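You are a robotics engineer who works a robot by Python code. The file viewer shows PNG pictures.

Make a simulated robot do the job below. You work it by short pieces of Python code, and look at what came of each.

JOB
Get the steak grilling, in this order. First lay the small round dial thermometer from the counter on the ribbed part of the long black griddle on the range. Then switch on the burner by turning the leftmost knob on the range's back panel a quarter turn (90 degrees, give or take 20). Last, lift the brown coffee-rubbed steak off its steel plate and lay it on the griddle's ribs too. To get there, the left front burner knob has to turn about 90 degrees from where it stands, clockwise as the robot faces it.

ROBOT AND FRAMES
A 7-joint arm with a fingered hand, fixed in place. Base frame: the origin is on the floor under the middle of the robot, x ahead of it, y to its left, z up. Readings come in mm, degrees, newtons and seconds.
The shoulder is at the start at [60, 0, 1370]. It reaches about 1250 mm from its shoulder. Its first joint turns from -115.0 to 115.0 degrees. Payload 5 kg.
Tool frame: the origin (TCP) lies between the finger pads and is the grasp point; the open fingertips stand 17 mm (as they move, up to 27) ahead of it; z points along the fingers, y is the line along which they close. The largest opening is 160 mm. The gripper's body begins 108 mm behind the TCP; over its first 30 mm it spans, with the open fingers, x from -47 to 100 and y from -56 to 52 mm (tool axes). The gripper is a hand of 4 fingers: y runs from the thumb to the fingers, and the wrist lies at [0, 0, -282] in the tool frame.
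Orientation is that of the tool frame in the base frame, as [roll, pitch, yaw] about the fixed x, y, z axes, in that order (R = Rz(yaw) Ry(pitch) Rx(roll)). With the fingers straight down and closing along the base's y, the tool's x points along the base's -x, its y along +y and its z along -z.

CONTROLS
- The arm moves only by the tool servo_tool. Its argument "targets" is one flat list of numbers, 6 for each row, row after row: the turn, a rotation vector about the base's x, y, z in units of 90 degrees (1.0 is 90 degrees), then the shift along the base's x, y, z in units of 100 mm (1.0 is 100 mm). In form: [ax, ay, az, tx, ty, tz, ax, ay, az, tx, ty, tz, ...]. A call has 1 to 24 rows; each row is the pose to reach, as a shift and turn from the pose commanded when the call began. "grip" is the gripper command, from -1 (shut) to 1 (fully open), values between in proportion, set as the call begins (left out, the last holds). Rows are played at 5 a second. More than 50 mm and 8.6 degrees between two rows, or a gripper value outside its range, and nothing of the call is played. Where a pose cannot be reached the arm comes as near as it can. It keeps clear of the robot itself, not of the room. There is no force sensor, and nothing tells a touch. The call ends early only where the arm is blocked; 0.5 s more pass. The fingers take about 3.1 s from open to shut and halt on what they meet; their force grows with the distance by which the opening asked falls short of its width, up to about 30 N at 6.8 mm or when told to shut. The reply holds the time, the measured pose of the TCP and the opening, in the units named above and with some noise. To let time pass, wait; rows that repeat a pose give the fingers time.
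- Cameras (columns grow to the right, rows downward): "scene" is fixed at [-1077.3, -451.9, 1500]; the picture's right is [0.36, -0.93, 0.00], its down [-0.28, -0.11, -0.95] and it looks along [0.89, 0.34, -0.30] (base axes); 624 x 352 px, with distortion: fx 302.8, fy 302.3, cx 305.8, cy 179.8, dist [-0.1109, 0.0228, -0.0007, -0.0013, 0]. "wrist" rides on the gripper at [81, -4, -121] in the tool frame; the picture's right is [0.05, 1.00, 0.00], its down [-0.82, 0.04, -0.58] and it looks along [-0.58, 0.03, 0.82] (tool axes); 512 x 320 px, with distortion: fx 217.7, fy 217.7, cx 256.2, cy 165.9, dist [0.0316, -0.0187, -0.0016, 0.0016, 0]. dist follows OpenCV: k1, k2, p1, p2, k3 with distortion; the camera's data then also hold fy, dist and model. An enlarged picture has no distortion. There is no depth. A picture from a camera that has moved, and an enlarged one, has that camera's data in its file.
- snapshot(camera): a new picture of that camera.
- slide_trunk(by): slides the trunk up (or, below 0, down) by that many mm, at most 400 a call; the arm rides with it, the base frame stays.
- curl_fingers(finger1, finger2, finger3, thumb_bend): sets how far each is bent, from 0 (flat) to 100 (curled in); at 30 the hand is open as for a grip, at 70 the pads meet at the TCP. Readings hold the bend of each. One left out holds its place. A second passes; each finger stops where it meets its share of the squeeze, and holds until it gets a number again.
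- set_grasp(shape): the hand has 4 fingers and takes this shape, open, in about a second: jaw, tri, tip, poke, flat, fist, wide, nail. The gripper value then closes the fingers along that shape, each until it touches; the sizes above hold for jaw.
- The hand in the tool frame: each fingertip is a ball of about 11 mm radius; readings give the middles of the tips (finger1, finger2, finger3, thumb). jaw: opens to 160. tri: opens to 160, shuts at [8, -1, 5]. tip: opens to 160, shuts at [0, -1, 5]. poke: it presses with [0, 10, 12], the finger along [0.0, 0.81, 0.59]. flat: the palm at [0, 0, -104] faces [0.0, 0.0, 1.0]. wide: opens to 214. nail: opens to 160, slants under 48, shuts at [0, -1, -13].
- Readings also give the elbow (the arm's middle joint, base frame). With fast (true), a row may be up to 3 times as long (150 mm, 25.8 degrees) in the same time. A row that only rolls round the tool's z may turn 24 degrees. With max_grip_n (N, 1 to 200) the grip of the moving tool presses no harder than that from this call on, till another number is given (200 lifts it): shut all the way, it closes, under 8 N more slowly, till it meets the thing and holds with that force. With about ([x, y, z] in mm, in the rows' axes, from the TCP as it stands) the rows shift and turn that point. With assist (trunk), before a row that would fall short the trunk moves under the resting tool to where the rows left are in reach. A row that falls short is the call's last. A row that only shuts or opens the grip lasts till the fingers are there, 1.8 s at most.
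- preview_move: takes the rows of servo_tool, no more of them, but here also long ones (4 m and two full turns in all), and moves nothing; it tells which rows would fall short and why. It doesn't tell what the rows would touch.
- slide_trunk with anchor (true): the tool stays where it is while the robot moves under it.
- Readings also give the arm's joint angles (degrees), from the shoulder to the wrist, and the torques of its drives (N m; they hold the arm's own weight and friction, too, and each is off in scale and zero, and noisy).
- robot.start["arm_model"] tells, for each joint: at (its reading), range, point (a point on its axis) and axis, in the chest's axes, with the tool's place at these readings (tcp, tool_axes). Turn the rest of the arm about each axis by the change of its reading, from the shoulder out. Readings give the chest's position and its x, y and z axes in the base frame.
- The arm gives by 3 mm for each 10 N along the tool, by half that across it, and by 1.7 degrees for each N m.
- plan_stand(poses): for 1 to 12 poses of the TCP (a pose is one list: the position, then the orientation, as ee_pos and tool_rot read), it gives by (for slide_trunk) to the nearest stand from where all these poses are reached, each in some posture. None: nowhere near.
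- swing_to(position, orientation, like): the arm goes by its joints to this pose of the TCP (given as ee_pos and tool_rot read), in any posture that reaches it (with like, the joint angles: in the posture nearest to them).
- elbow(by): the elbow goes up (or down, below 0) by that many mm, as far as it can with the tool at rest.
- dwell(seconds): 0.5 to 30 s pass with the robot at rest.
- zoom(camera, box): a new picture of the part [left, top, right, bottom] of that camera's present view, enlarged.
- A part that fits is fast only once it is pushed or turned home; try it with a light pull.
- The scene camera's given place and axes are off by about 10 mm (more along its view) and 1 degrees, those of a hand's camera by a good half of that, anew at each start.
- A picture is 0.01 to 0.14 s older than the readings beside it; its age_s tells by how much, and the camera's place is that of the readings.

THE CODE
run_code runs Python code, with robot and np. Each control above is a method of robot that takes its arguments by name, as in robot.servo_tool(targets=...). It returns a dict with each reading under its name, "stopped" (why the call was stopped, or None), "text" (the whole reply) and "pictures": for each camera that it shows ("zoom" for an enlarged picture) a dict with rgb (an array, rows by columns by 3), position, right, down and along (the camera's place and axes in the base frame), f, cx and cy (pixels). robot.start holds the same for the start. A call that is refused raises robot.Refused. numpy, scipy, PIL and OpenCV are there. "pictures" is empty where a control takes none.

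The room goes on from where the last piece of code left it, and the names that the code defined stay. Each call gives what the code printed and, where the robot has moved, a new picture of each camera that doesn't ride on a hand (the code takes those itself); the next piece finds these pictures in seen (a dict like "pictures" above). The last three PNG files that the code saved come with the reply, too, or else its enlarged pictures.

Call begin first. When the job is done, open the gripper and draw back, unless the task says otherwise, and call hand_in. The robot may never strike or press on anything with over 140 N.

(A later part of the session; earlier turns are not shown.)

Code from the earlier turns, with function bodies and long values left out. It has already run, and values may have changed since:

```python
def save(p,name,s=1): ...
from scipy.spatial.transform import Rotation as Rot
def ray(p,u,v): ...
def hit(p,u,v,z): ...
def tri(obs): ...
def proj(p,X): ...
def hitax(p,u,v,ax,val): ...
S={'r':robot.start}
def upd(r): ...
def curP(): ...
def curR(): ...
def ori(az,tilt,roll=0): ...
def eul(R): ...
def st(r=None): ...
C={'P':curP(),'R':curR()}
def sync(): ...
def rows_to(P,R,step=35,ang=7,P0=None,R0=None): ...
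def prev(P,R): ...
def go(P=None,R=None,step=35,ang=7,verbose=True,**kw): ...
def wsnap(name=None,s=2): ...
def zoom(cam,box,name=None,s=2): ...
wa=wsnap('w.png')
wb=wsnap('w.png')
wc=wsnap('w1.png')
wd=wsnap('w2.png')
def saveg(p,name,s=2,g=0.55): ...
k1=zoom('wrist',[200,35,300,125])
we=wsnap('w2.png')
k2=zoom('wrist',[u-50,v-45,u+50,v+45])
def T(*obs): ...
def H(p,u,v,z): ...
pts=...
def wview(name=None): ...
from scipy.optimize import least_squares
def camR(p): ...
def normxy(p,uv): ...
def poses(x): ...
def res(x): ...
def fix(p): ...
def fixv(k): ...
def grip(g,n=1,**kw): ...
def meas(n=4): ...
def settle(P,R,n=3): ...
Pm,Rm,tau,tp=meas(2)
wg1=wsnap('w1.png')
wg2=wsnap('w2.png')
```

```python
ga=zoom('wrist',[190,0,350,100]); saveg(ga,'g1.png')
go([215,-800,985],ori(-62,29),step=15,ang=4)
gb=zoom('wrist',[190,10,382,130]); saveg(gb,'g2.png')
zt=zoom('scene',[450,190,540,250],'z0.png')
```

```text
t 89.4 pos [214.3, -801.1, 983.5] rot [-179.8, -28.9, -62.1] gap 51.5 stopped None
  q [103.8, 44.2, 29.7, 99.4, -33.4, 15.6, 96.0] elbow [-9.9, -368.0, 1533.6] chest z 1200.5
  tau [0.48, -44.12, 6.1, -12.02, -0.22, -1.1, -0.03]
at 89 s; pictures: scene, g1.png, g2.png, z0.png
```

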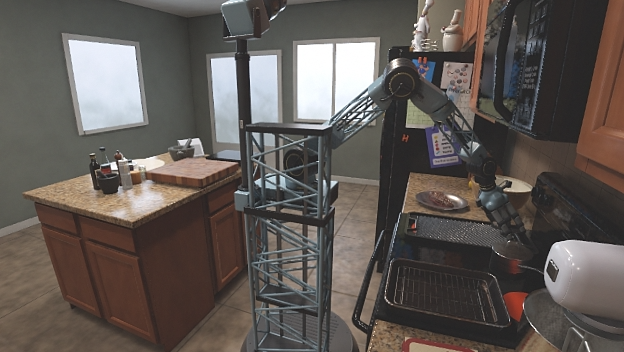

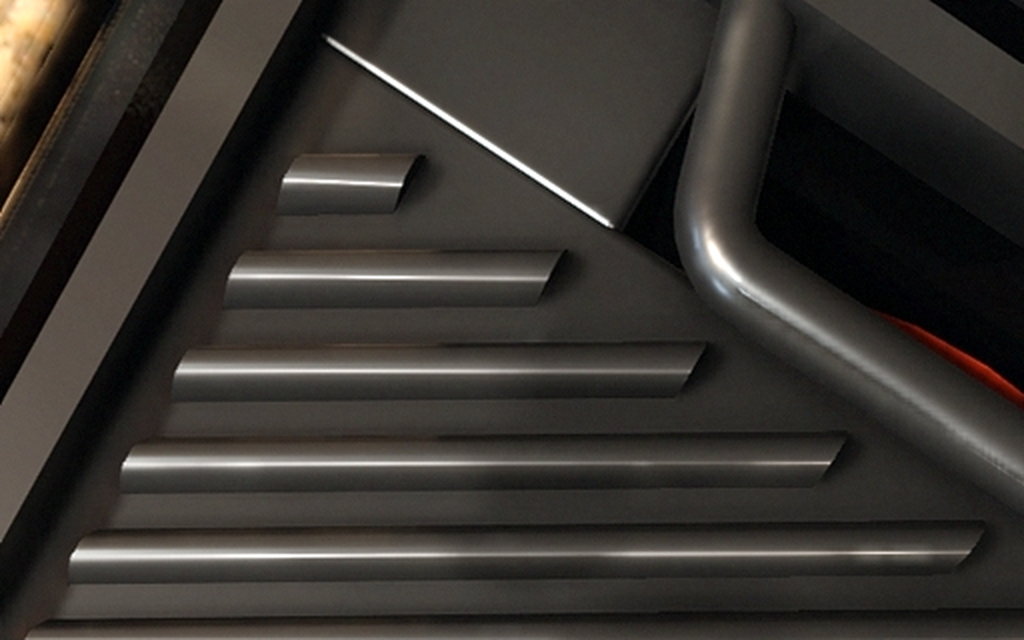

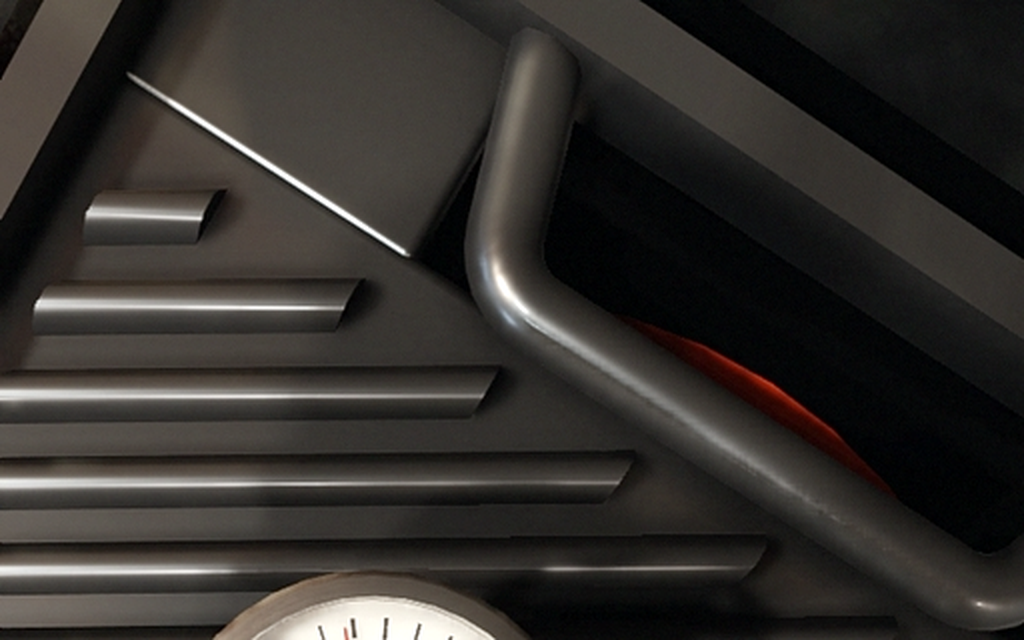

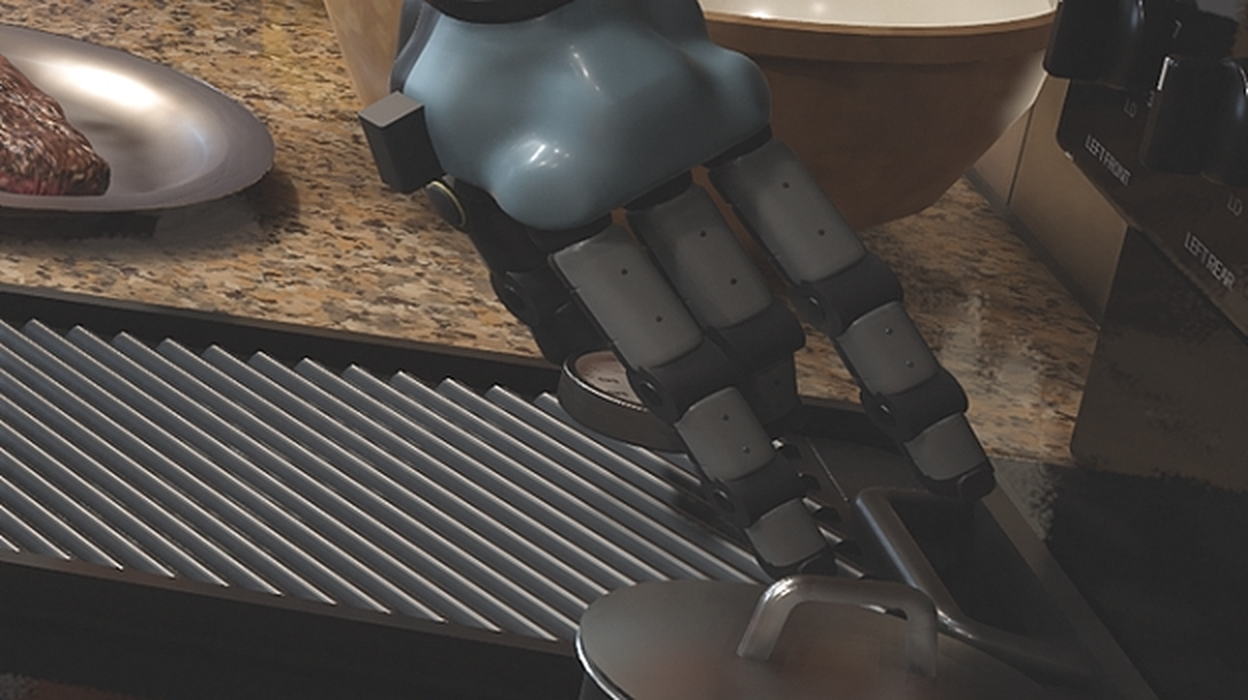

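```python
A,B=fix(ga),fix(gb)
for a,b in [((425,155),(227,190)),((568,250),(364,279)),((708,342),(500,366)),((848,432),(635,451)),((986,521),(767,535)),((612,227),(410,256)),((324,37),(128,74))]:
    print(T((A,*a),(B,*b)))
print(T((fix(wg2),482,10),(fix(wc),403,116)), T((fix(wg2),470,438) if 0 else (fix(wg1),470,438),(fix(wc),358,577),(fix(wb),455,407)))
print('pot',T((fix(wc),857,192),(zs2,862,360)))
```

```text
(array([ 286.3, -877.5,  922.8]), array([0.5, 0.5]))
(array([ 258.3, -876.6,  924.4]), array([0.5, 0.5]))
(array([ 230.6, -876.1,  925.5]), array([0.6, 0.6]))
(array([ 203.1, -875.3,  928. ]), array([0.7, 0.7]))
(array([ 176.3, -874.2,  931. ]), array([0.7, 0.7]))
(array([ 254.3, -885.8,  919.2]), array([0.7, 0.7]))
(array([ 310.8, -885.7,  920.2]), array([0.2, 0.2]))
(array([ 310.2, -885.9,  921. ]), array([0.5, 0.5])) (array([ 307.1, -476. ,  936.7]), array([0.4, 0.2, 0.5]))
pot (array([ -66. , -789.2,  998.5]), array([0.1, 0.1]))
at 89 s; pictures: none, as the robot has not moved
```

```python
go([210,-780,975],step=10)
Pm,Rm,tau0,tp=meas(3); print(Pm,tau0)
for k in range(8):
    go(C['P']+[0,0,-2.5],verbose=False); Pm,Rm,tau,tp=meas(2); print(C['P'],Pm,np.round(tau-tau0,2).tolist(),(Pm+Rm.apply(tp))[:,2],tp[2])
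    if tau[1]-tau0[1]>1.2 or abs(tp[2][1]-100.2)>1: break
zt=zoom('scene',[450,190,540,250],'z0.png')
```

```text
t 90.2 pos [209.8, -781.6, 973.4] rot [-179.9, -28.9, -62.2] gap 51.5 stopped None
  q [103.3, 42.9, 27.9, 102.9, -33.5, 12.5, 96.7] elbow [-4.5, -360.9, 1543.1] chest z 1200.4
  tau [0.49, -43.19, 5.89, -11.82, -0.15, -1.0, -0.05]
[ 208.9 -780.8  973.9] [  0.6 -43.6   5.8 -11.5  -0.2  -1.1  -0. ]
[ 210.  -780.   972.5] [ 208.2 -781.1  971.1] [-0.09, 0.23, 0.07, -0.12, 0.04, 0.0, -0.01] [981.4 966.1 953.5 968.5] [-30.  100.2   3.2]
[ 210. -780.  970.] [ 208.3 -781.   968.8] [-0.09, 0.26, 0.05, 0.07, 0.04, -0.03, 0.01] [979.1 963.8 951.2 966.2] [-30.  100.2   3.2]
[ 210.  -780.   967.5] [ 208.1 -781.   966.6] [0.02, -0.03, -0.0, 0.18, 0.02, -0.06, 0.01] [976.9 961.6 949.  964. ] [-30.  100.2   3.2]
[ 210. -780.  965.] [ 208.8 -780.7  964.8] [-0.03, -0.16, 0.03, 0.02, 0.02, -0.04, -0.01] [975.3 959.9 947.3 962.2] [-30.  100.2   3.2]
[ 210.  -780.   962.5] [ 209.5 -781.2  960.6] [-0.07, -0.21, -0.15, 0.18, 0.0, -0.03, -0.02] [970.8 955.6 942.8 958.1] [-30.  100.2   3.2]
[ 210. -780.  960.] [ 209.6 -780.6  959.8] [0.24, 0.61, -0.25, 0.42, 0.05, 0.08, 0.03] [970.4 955.  942.5 957.1] [-30.  100.2   3.2]
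[ 210.  -780.   957.5] [ 209.1 -779.5  957.2] [0.58, 1.68, -1.41, 0.82, 0.04, 0.24, 0.07] [968.2 952.5 940.4 954.3] [-30.  100.2   3.2]
at 103 s; pictures: scene, z0.png
```

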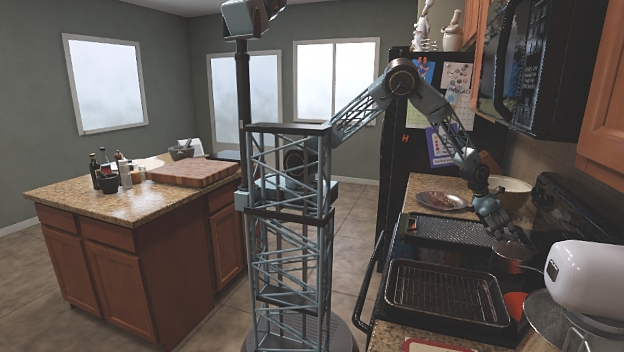

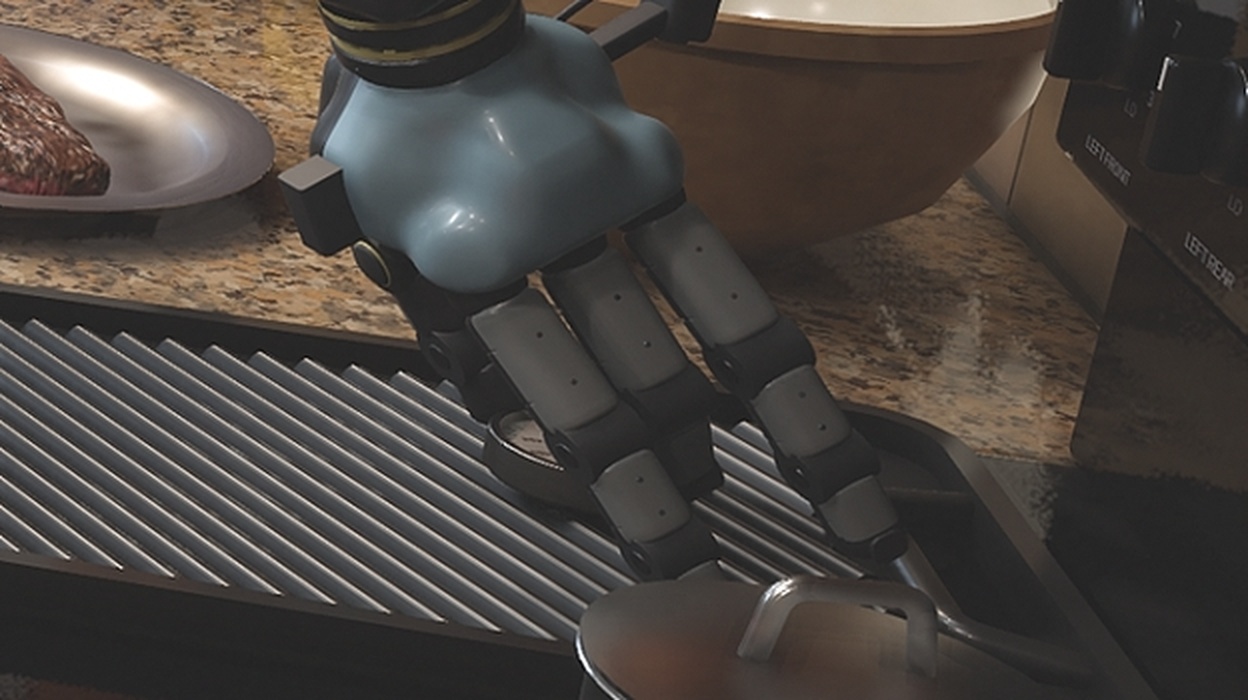

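```python
go(C['P']+[0,0,3],verbose=False)
Rl=ori(-62,29)
Rt=Rl*Rot.from_euler('x',-4,degrees=True)
print(Rl.apply([-30,100,3]),Rt.apply([-30,100,3]))
go(None,Rt,ang=2,verbose=False)
go(C['P']+[0,0,-5],step=2,verbose=False)
Pm,Rm,tau,tp=meas(2); print(C['P'],Pm,np.round(tau-tau0,2).tolist(),(Pm+Rm.apply(tp))[:,2])
r=upd(robot.curl_fingers(finger1=0,finger3=0)); print(r['text'])
th5=zoom('wrist',[170,100,350,210],'th2.png')
zt=zoom('scene',[450,190,540,250],'z0.png')
```

```text
[-99.9 -25.1 -17.2] [-101.5  -22.1  -11.1]
[ 210.  -780.   955.5] [ 208.9 -780.2  955.2] [-0.11, -0.42, -2.69, 0.16, -0.0, -0.01, -0.01] [971.8 952.6 944.  950.1]
clock: 106.8
ee_pos: [208.9, -780.3, 955.2]
tool_rot: [176.0, -29.0, -61.8]
finger_gap: 141.4
shape: fingers
bend: [11.0, 57.0, 10.0, 57.0]
fingertips: [[30.1, 113.6, -6.1], [0.3, 35.3, 5.7], [-29.8, 114.7, -7.2], [0.2, -39.5, 3.2]]
joint angles: [93.8, 41.8, 16.9, 104.1, -34.0, 8.0, 101.5]
joint torques: [0.37, -44.01, 2.92, -11.38, -0.21, -1.05, -0.03]
elbow: [45.2, -361.9, 1546.9]
trunk travel left (down, up): [-555.0, 435.0]
chest position: [0.5, 0.4, 1200.4]
chest axes: [[1.0, 0.0, 0.0], [0.0, 1.0, 0.0003], [0.0, -0.0003, 1.0]]
at 107 s; pictures: scene, th2.png, z0.png
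```

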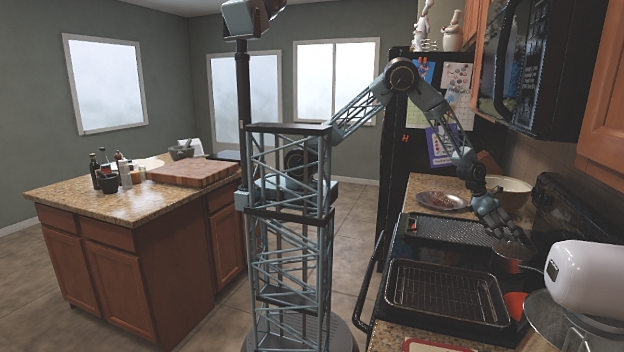

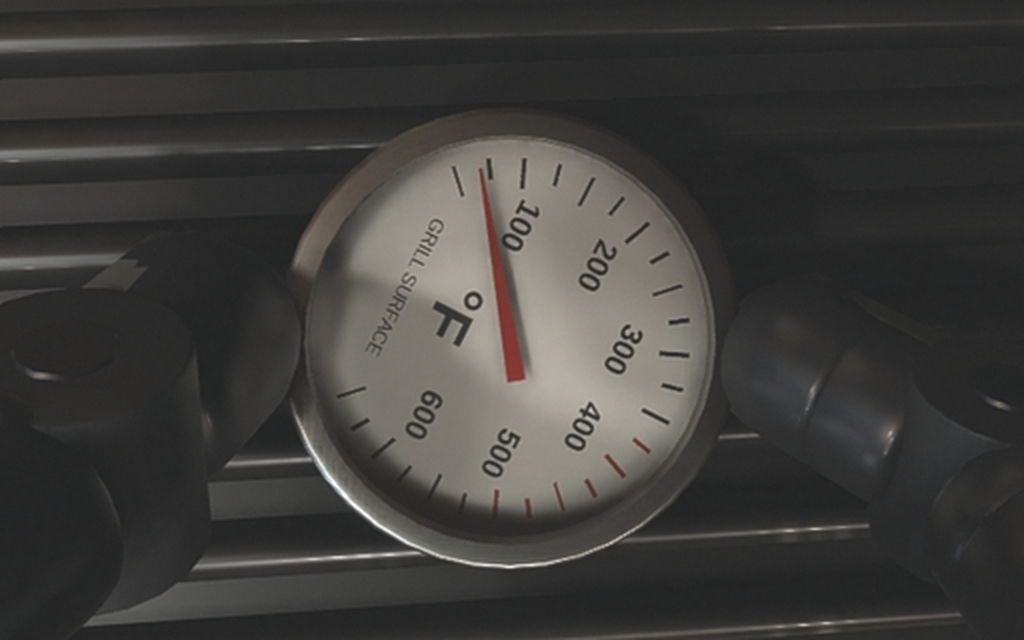

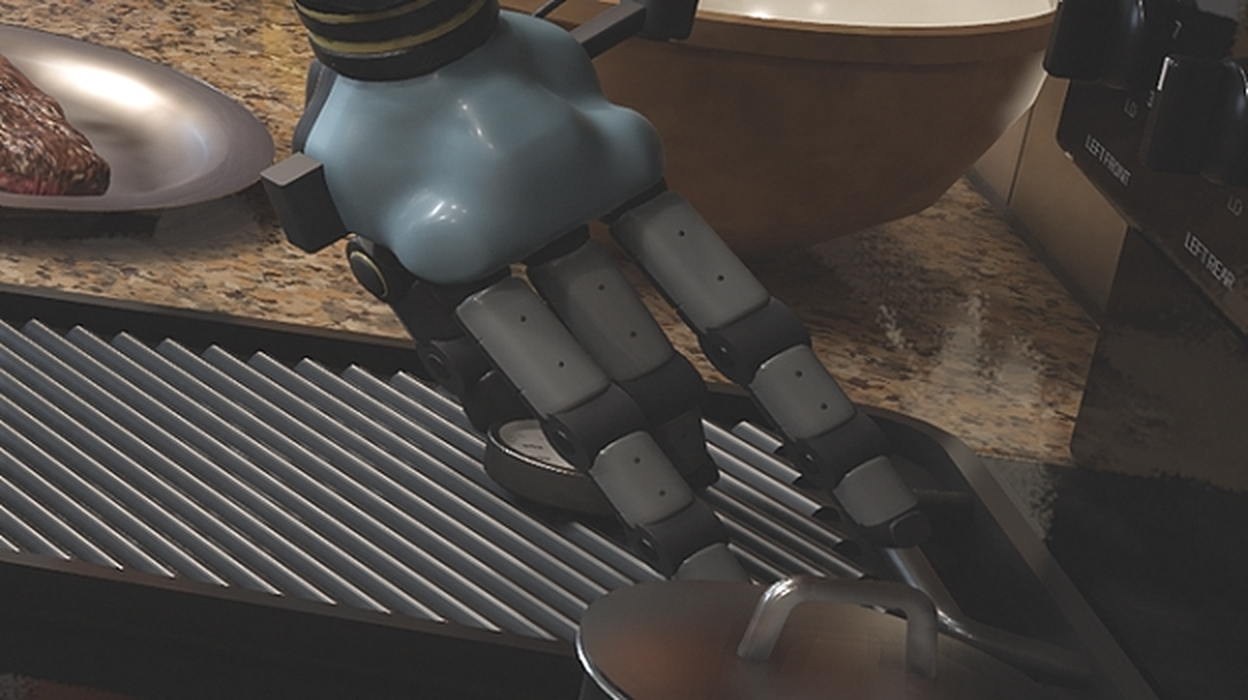

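```python
r=upd(robot.curl_fingers(finger1=0,finger3=0)); print(r['fingertips'],r['bend'])
go(None,Rl*Rot.from_euler('x',-1.5,degrees=True),ang=2,verbose=False)
Pm,Rm,tau0,tp=meas(3); print(Pm,tau0,(Pm+Rm.apply(tp))[:,2])
for k in range(7):
    go(C['P']+[0,0,-1.5],verbose=False); Pm,Rm,tau,tp=meas(2); print(C['P'],Pm,np.round(tau-tau0,2).tolist(),(Pm+Rm.apply(tp))[:,2],tp[2])
    if tau[1]-tau0[1]>1.0 and tau[5]-tau0[5]>0.1: break
th5=zoom('wrist',[170,100,350,210],'th2.png')
zt=zoom('scene',[450,190,540,250],'z0.png')
```

```text
[[30.1, 123.1, -13.4], [0.3, 35.3, 5.7], [-30.0, 125.8, -15.9], [0.2, -39.5, 3.2]] [2.0, 57.0, 0.0, 57.0]
[ 208.9 -780.5  954.1] [  0.6 -43.8   4.8 -11.3  -0.2  -1.1  -0. ] [983.2 950.  956.2 950.5]
[ 210. -780.  954.] [ 209.4 -780.7  953.5] [-0.04, -0.09, -0.08, 0.35, -0.01, -0.03, -0.01] [982.6 949.4 955.7 949.9] [-30.  125.8 -15.9]
[ 210.  -780.   952.5] [ 208.5 -781.   952.8] [0.01, 2.38, -0.44, 1.11, -0.04, 0.38, -0.02] [981.8 948.7 954.8 949.3] [-30.  125.8 -15.9]
at 113 s; pictures: scene, th2.png, z0.png
```

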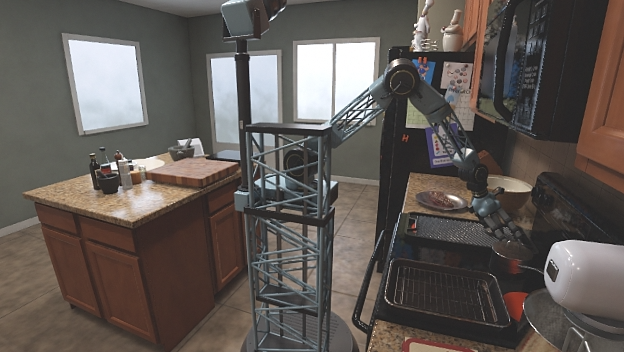

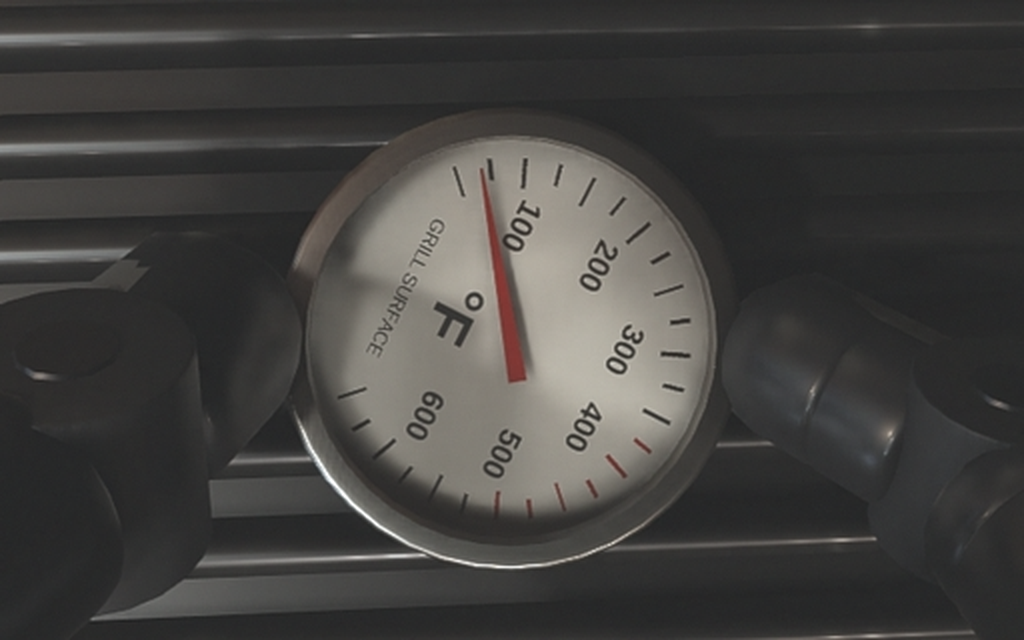

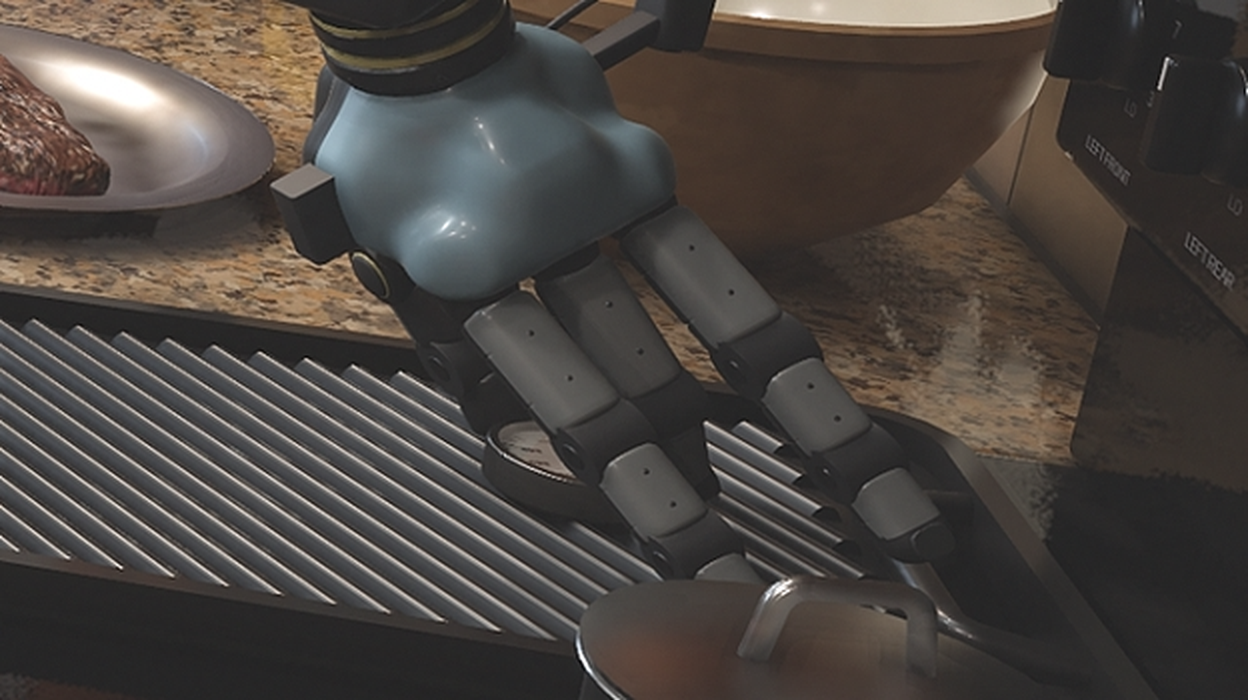

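```python
r=upd(robot.curl_fingers(finger2=49,thumb_bend=49)); print(r['fingertips'],r['bend'])
r=upd(robot.dwell(seconds=1)); print(r['fingertips'],r['bend'],r['joint torques'])
th5=zoom('wrist',[170,100,350,210],'th2.png')
if r['fingertips'][1][1]-r['fingertips'][3][1]>90:
    go(C['P']+[0,0,30],step=6)
    go([215,-720,1070],ori(-70,35),step=25)
    wg=wsnap('w1.png')
    zt=zoom('scene',[450,190,540,250],'z0.png')
```

```text
[[29.8, 126.1, -16.1], [0.4, 52.7, 6.5], [-30.0, 125.8, -15.9], [-0.3, -54.1, 4.2]] [1.0, 49.0, 0.0, 49.0]
[[29.8, 126.1, -16.1], [0.4, 52.7, 6.5], [-30.0, 125.8, -15.9], [-0.3, -54.1, 4.2]] [1.0, 49.0, 0.0, 49.0] [0.48, -43.5, 4.66, -11.25, -0.16, -0.98, -0.07]
t 116.7 pos [207.6, -780.1, 980.4] rot [178.5, -29.0, -62.3] gap 168.8 stopped None
  q [101.0, 41.2, 25.4, 103.5, -33.8, 12.3, 98.7] elbow [12.7, -353.9, 1549.5] chest z 1199.3
  tau [0.8, -42.46, 5.33, -11.62, -0.11, -0.93, -0.09]
t 118.3 pos [211.6, -719.9, 1070.9] rot [180.0, -34.9, -70.0] gap 168.8 stopped None
  q [97.1, 26.7, 20.4, 115.6, -27.7, 5.3, 105.4] elbow [41.6, -260.1, 1623.8] chest z 1199.3
  tau [0.35, -34.27, 2.33, -12.79, -0.19, -1.18, -0.03]
at 118 s; pictures: scene, th2.png, w1.png, z0.png
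```

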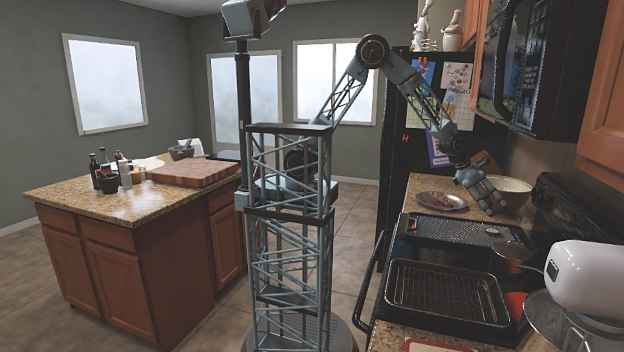

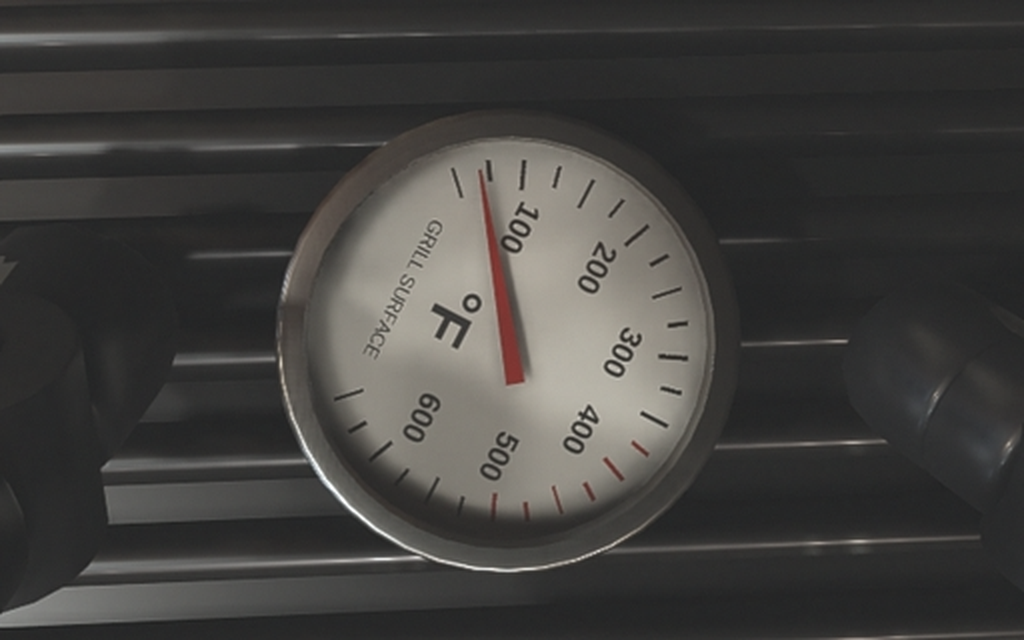

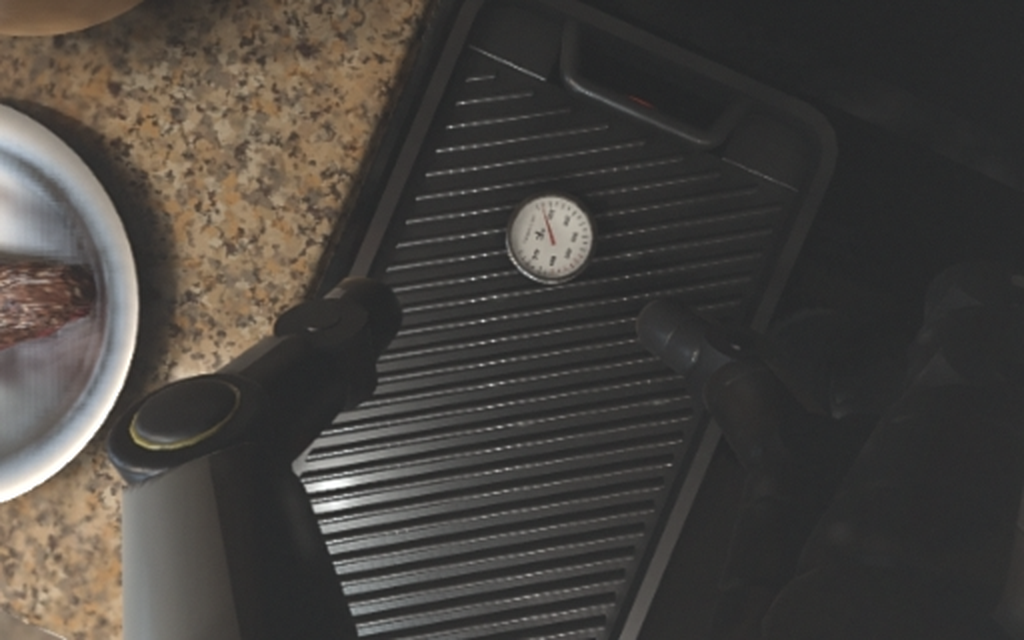

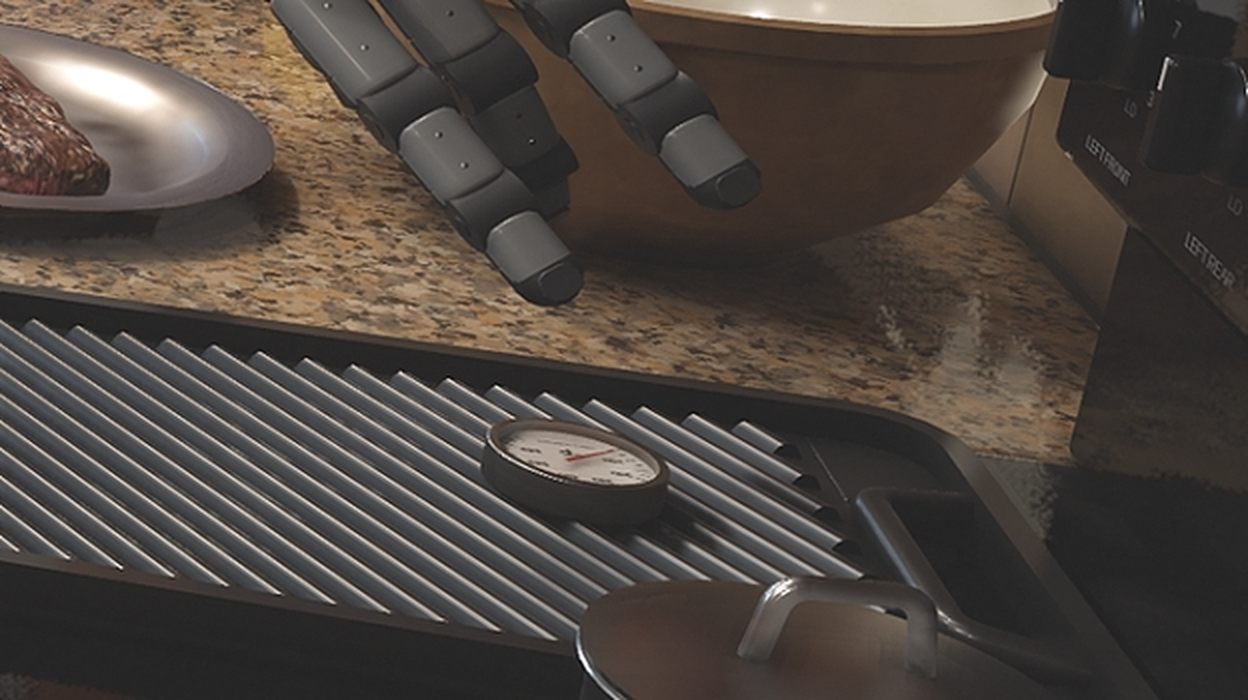

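```python
obs=[(fix(wd),[(5,170),(100,153),(200,163),(255,190),(271,222)]),(fix(we),[(5,157),(100,159),(165,176),(192,213)]),(fix(wa),[(826,5),(850,85),(900,135),(1000,170)]),(fixv(6),[(895,5),(865,130),(880,240)])]
def rb(x): return [np.hypot(*(H(p,u,v,x[2])[:2]-x[:2]))-x[3] for p,L in obs for u,v in L]
s=least_squares(rb,[600,-870,1050,170]); print('bowl',s.x,np.round(s.fun))
K1,K2=fix(k1),fix(k2)
for n,(a,b,c) in pts.items(): print(n,T((K1,*a),(K2,*b)))
print('disc L',H(K1,376,283,1105), hitax(K1,376/2,283/2,1,-948),hitax(K1,609/2,295/2,1,-948),hitax(K1,488/2,181/2,1,-948))
print('neighbor',T((fix(wd),650,155),(fix(we),539,172)),T((fix(wd),493,144),(fix(we),378,156)))
print('thermo',H(fix(wg),550,238,950))
```

```text
bowl [ 581.6 -870.7 1055.9  148. ] [-1.  6. -1. -3. -2.  1. -5.  0.  7.  5.  5. -0. -4. -3. -3. -3.]
OFF (array([ 288.4, -951.9, 1137.4]), array([0.9, 0.9]))
HI (array([ 268.5, -951.9, 1129.9]), array([0.9, 0.9]))
n7 (array([ 260.2, -950.7, 1117.7]), array([0.8, 0.8]))
n5 (array([ 259.3, -952.3, 1102.6]), array([0.7, 0.7]))
n3 (array([ 266.5, -952. , 1088.6]), array([0.8, 0.8]))
LF (array([ 288.8, -952.7, 1055.9]), array([0.8, 0.8]))
marktop (array([ 288.1, -926.8, 1126.9]), array([0.7, 0.7]))
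markbot (array([ 287.9, -925.7, 1115.7]), array([0.7, 0.7]))
barbot (array([ 288. , -925.1, 1088.9]), array([0.9, 0.9]))
disc L [ 310.8 -955.4 1105. ] [ 309.9 -948.  1108.1] [ 265.6 -948.  1108.5] [ 289.1 -948.  1127.9]
neighbor (array([ 189.7, -925.5, 1121.5]), array([0.3, 0.3])) (array([ 288.6, -927.7, 1121.2]), array([0.9, 0.9]))
thermo [ 211.3 -779.9  950. ]
at 118 s; pictures: none, as the robot has not moved
```

```python
print(H(K1,490,196,1127.5),H(K2,512,182,1127.5),H(K1,490,232,1127.5))
go([250,-700,1150],ori(-90,90),ang=6)
r=upd(robot.set_grasp(shape='tip')); grip(-0.5,3,max_grip_n=20)
go(None,ori(-90,90,-90)); go(None,ori(-90,90,-179.9))
print(S['r']['text'])
prev([288,-925,1108],ori(-90,90,180))
```

```text
[ 288.6 -942.3 1127.5] [ 286.8 -938.  1127.5] [ 287.9 -926.2 1127.5]
t 121.3 pos [248.9, -700.1, 1148.9] rot [145.8, -89.7, -55.9] gap 168.9 stopped None
  q [48.5, 35.3, -19.4, 133.4, 26.1, -73.3, 94.2] elbow [262.0, -252.6, 1582.3] chest z 1199.3
  tau [1.36, -34.95, -5.03, -7.24, 0.05, -2.24, -0.07]
g -0.5 gap 40.0 [[30.2, 125.8, -14.8], [-0.2, 30.2, 6.1], [-29.8, 125.0, -14.4], [0.3, -33.3, 4.4]] [2.0, 60.0, 1.0, 60.0] None
t 128.0 pos [249.6, -701.0, 1151.1] rot [89.9, 0.1, 0.0] gap 39.9 stopped None
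  q [27.9, 43.8, -43.4, 133.0, 26.8, -66.4, 19.9] elbow [374.0, -199.2, 1538.6] chest z 1199.3
  tau [0.64, -34.01, -10.31, -5.69, 0.51, -2.06, 0.11]
t 131.1 pos [249.2, -701.2, 1149.3] rot [60.1, 89.7, -29.8] gap 39.9 stopped None
  q [9.6, 67.0, -69.1, 133.2, 21.0, -54.6, -38.3] elbow [511.4, -118.0, 1383.4] chest z 1199.3
  tau [0.42, -34.0, -17.57, -2.28, 1.31, -1.22, 0.2]
clock: 131.1
ee_pos: [249.2, -701.2, 1149.3]
tool_rot: [60.1, 89.7, -29.8]
finger_gap: 39.9
shape: tip
bend: [2.0, 60.0, 1.0, 60.0]
fingertips: [[30.2, 125.8, -14.8], [-0.2, 30.2, 6.1], [-29.8, 125.0, -14.4], [0.3, -33.3, 4.4]]
joint angles: [9.6, 67.0, -69.1, 133.2, 21.0, -54.6, -38.3]
joint torques: [0.42, -34.0, -17.57, -2.28, 1.31, -1.22, 0.2]
elbow: [511.4, -118.0, 1383.4]
joints allow a turn about the tool's z of: [290.0, -110.0]
trunk travel left (down, up): [-555.0, 435.0]
chest position: [0.4, 0.3, 1199.3]
chest axes: [[1.0, 0.0, -0.0002], [0.0, 1.0, 0.0], [0.0002, 0.0, 1.0]]
every row is in reach
fingertips at the last pose, as now bent (base frame): [[412.0, -910.0, 1077.0], [317.0, -931.0, 1107.0], [412.0, -910.0, 1137.0], [254.0, -929.0, 1107.0]]
at 131 s; pictures: scene
```

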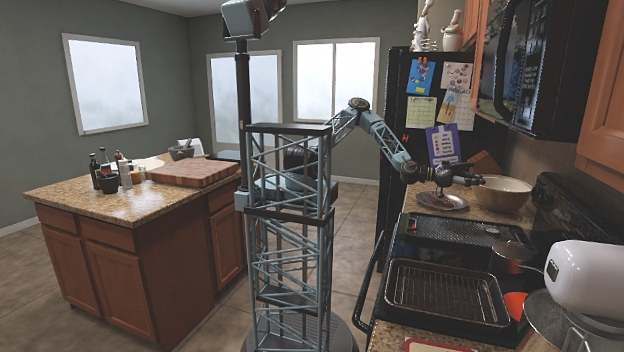

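```python
Rk=ori(-90,90,180)
go([275,-790,1120],Rk,step=25)
ka=zoom('wrist',[200,30,360,150]); saveg(ka,'k1.png')
go([287,-865,1108],Rk,step=15)
Pm,Rm,tau,tp=meas(3); print(Pm,(Rm*Rk.inv()).as_rotvec(degrees=True),tau)
kb=zoom('wrist',[190,60,350,180]); saveg(kb,'k2.png')
zt=zoom('scene',[470,160,570,220],'z0.png')
```

```text
t 132.4 pos [273.2, -788.9, 1119.7] rot [-14.8, 89.6, -104.6] gap 39.9 stopped None
  q [16.5, 72.5, -66.9, 119.9, 23.7, -49.2, -39.5] elbow [508.1, -174.4, 1332.1] chest z 1199.3
  tau [0.69, -38.6, -19.21, -2.58, 1.12, -1.4, 0.2]
t 134.1 pos [287.4, -865.6, 1104.2] rot [-18.3, 89.6, -108.0] gap 39.9 stopped None
  q [22.5, 75.8, -66.3, 108.4, 24.7, -44.1, -40.6] elbow [495.8, -224.1, 1304.2] chest z 1199.3
  tau [0.32, -43.09, -20.49, -2.42, 1.03, -1.5, 0.21]
[ 287.3 -865.6 1104.3] [-0.4  0.1  0.2] [  0.5 -42.5 -20.4  -2.8   1.   -1.4   0.1]
at 136 s; pictures: scene, k1.png, k2.png, z0.png
```

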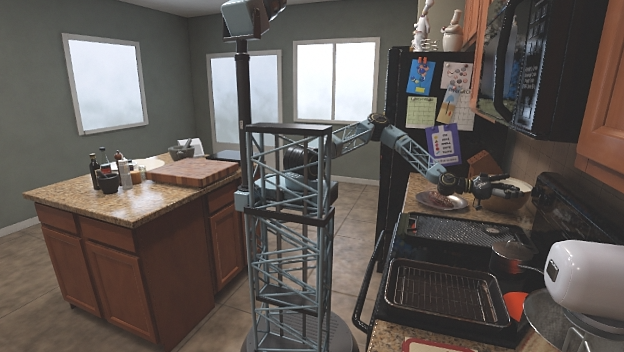

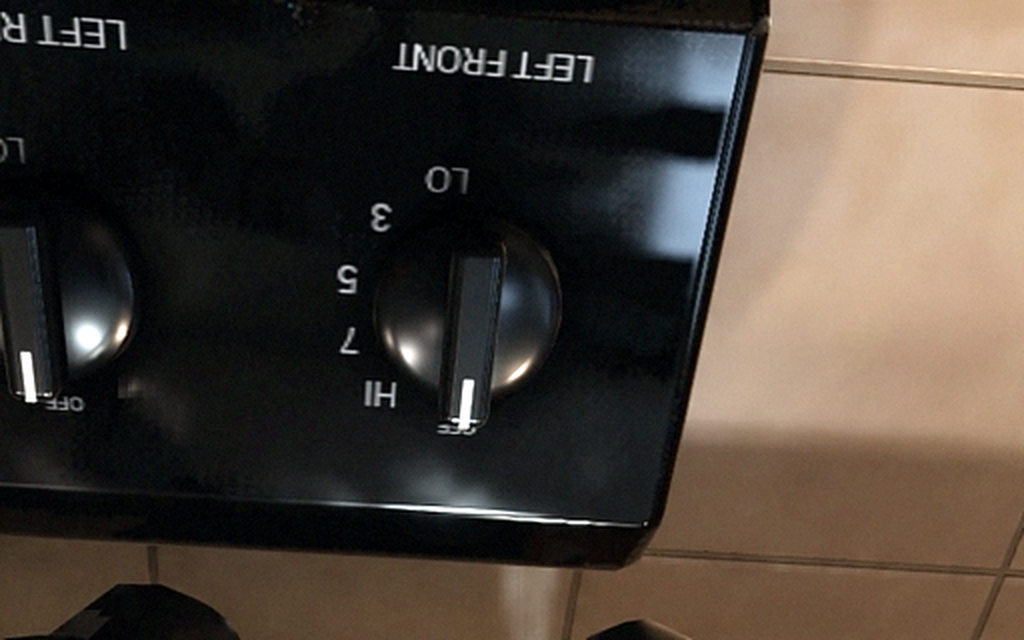

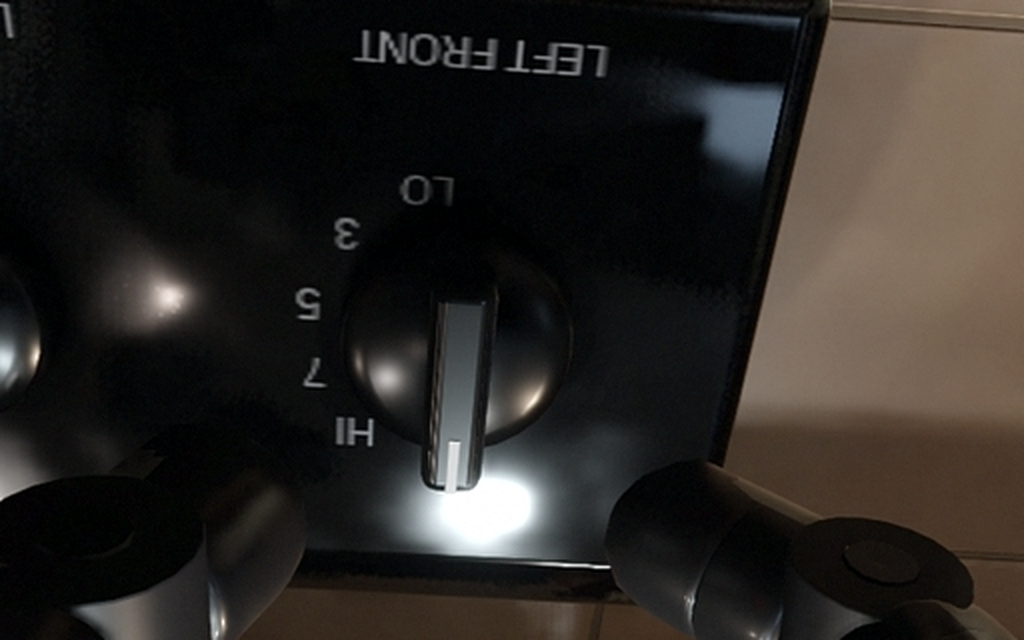

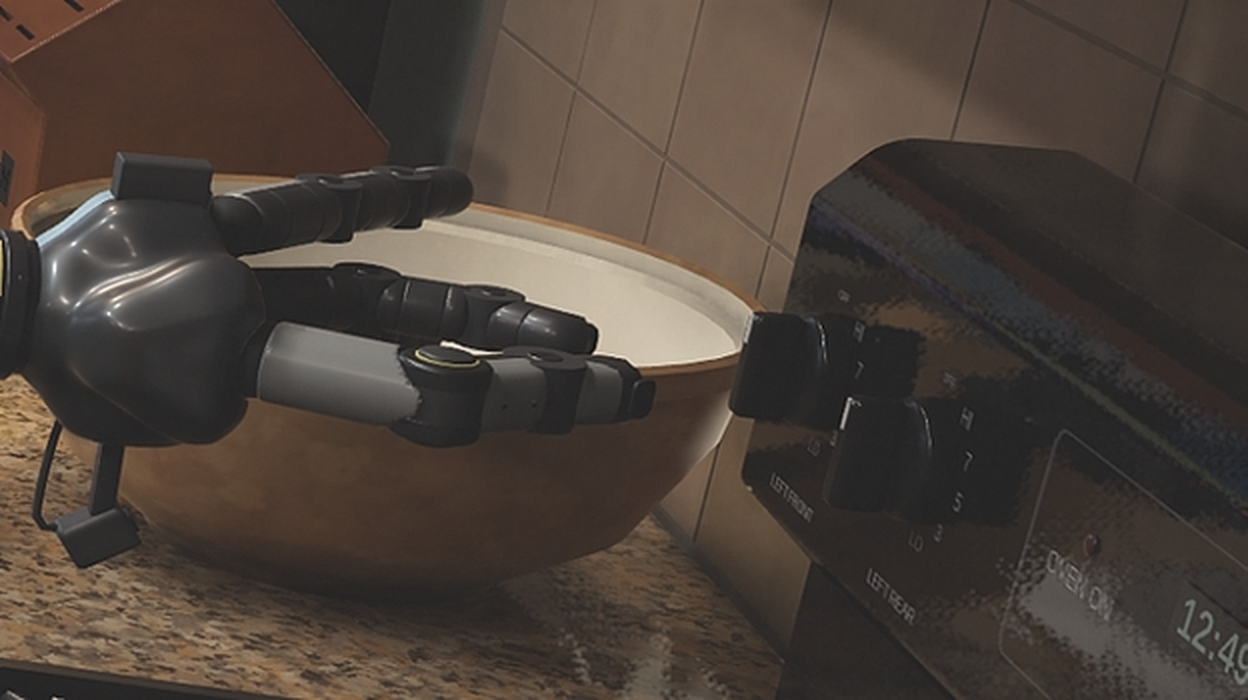

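```python
KA,KB=fix(ka),fix(kb)
new=dict(HI=((380,395),(355,431)),n7=((349,339),(315,372)),n5=((347,279),(308,303)),n3=((381,218),(346,234)),LF=((494,62),(482,54)),marktop=((465,428),(451,491)),markbot=((468,380),(455,441)),barbot=((477,256),(464,303)))
for n,(a,b) in new.items():
    print(n,T((K1,*pts[n][0]),(K2,*pts[n][1]),(KA,*a),(KB,*b)), 'KB@', hitax(KB,(b[0]-.5)/2,(b[1]-.5)/2,1,-927 if n in('marktop','markbot','barbot') else -953))
Pm,Rm,tau,tp=meas(1)
ty=(Pm+Rm.apply(tp))
print(ty)
print(hitax(KB,(304-.5)/2,530/2,1,ty[3,1]),hitax(KB,(606-.5)/2,540/2,1,ty[1,1]))
```

```text
HI (array([ 268.2, -944.5, 1132.9]), array([0.7, 2.2, 1.2, 1.3])) KB@ [ 269.1 -953.  1137.3]
n7 (array([ 260.3, -944.9, 1120.4]), array([0.5, 1.9, 0.8, 1.3])) KB@ [ 260.9 -953.  1124.4]
n5 (array([ 259.2, -944.8, 1106.4]), array([0.8, 2.1, 1. , 1.1])) KB@ [ 259.5 -953.  1109.8]
n3 (array([ 266.2, -944.4, 1092.7]), array([0.8, 2.1, 0.9, 1. ])) KB@ [ 266.6 -953.  1095.7]
LF (array([ 287.9, -944.9, 1061. ]), array([0.8, 2.2, 0.6, 1.1])) KB@ [ 289.3 -953.  1062.9]
marktop (array([ 287.3, -919.5, 1130.2]), array([0.7, 2.2, 1.3, 1.1])) KB@ [ 288.6 -927.  1134.4]
markbot (array([ 287.1, -918.6, 1119.1]), array([0.7, 2.1, 1. , 1.2])) KB@ [ 288.7 -927.  1123.7]
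barbot (array([ 286.8, -917.8, 1093.1]), array([1.2, 2. , 1. , 1.1])) KB@ [ 288.3 -927.  1097. ]
[[ 413.  -850.6 1073.7]
 [ 317.5 -871.6 1104.5]
 [ 412.3 -850.6 1133.7]
 [ 254.  -870.1 1104.1]]
[ 266.7 -870.1 1106.4] [ 307.6 -871.6 1106.5]
at 136 s; pictures: scene
```

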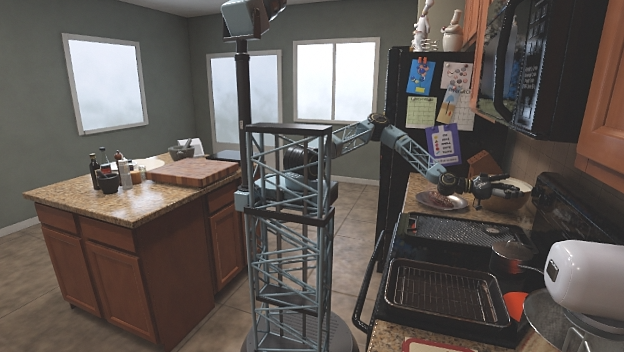

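```python
def HX(p,u,v,ax,val): return hitax(p,(u-.5)/2,(v-.5)/2,ax,val)
print('f2 front',HX(zt,600,337,0,317.5),'thumb front',HX(zt,656,399,0,254))
print('bar top',HX(zt,748,315,0,287),'bar bot',HX(zt,729,412,0,287),'OFF',HX(zt,844,296,0,287),'LF',HX(zt,791,498,0,287))
go([288,-900,1114.5],Rk,step=10)
Pm,Rm,tau0,tp=meas(3); print(Pm,(Rm*Rk.inv()).as_rotvec(degrees=True),tau0); print(Pm+Rm.apply(tp))
kc=zoom('wrist',[190,90,350,200]); saveg(kc,'k2.png')
zt=zoom('scene',[510,175,560,205]); saveg(zt,'z0.png')
```

```text
f2 front [ 317.5 -888.3 1099.1] thumb front [ 254.  -889.6 1096.1]
bar top [ 287.  -921.9 1122. ] bar bot [ 287.  -923.5 1084. ] OFF [ 287.  -948.8 1132.6] LF [ 287.  -948.7 1053.3]
t 137.4 pos [287.1, -901.4, 1113.2] rot [-18.0, 89.6, -107.8] gap 39.9 stopped None
  q [25.6, 76.0, -66.6, 103.1, 23.7, -41.6, -41.0] elbow [482.5, -249.9, 1301.1] chest z 1199.3
  tau [1.19, -44.04, -20.77, -3.35, 0.93, -1.29, 0.11]
[ 286.8 -901.5 1113.1] [-0.4  0.1  0.1] [  0.4 -44.2 -20.8  -3.4   1.   -1.4   0.2]
[[ 412.5 -886.7 1082.5]
 [ 317.  -907.5 1113.2]
 [ 411.8 -886.6 1142.5]
 [ 253.5 -905.9 1112.9]]
at 139 s; pictures: scene, k2.png, z0.png
```

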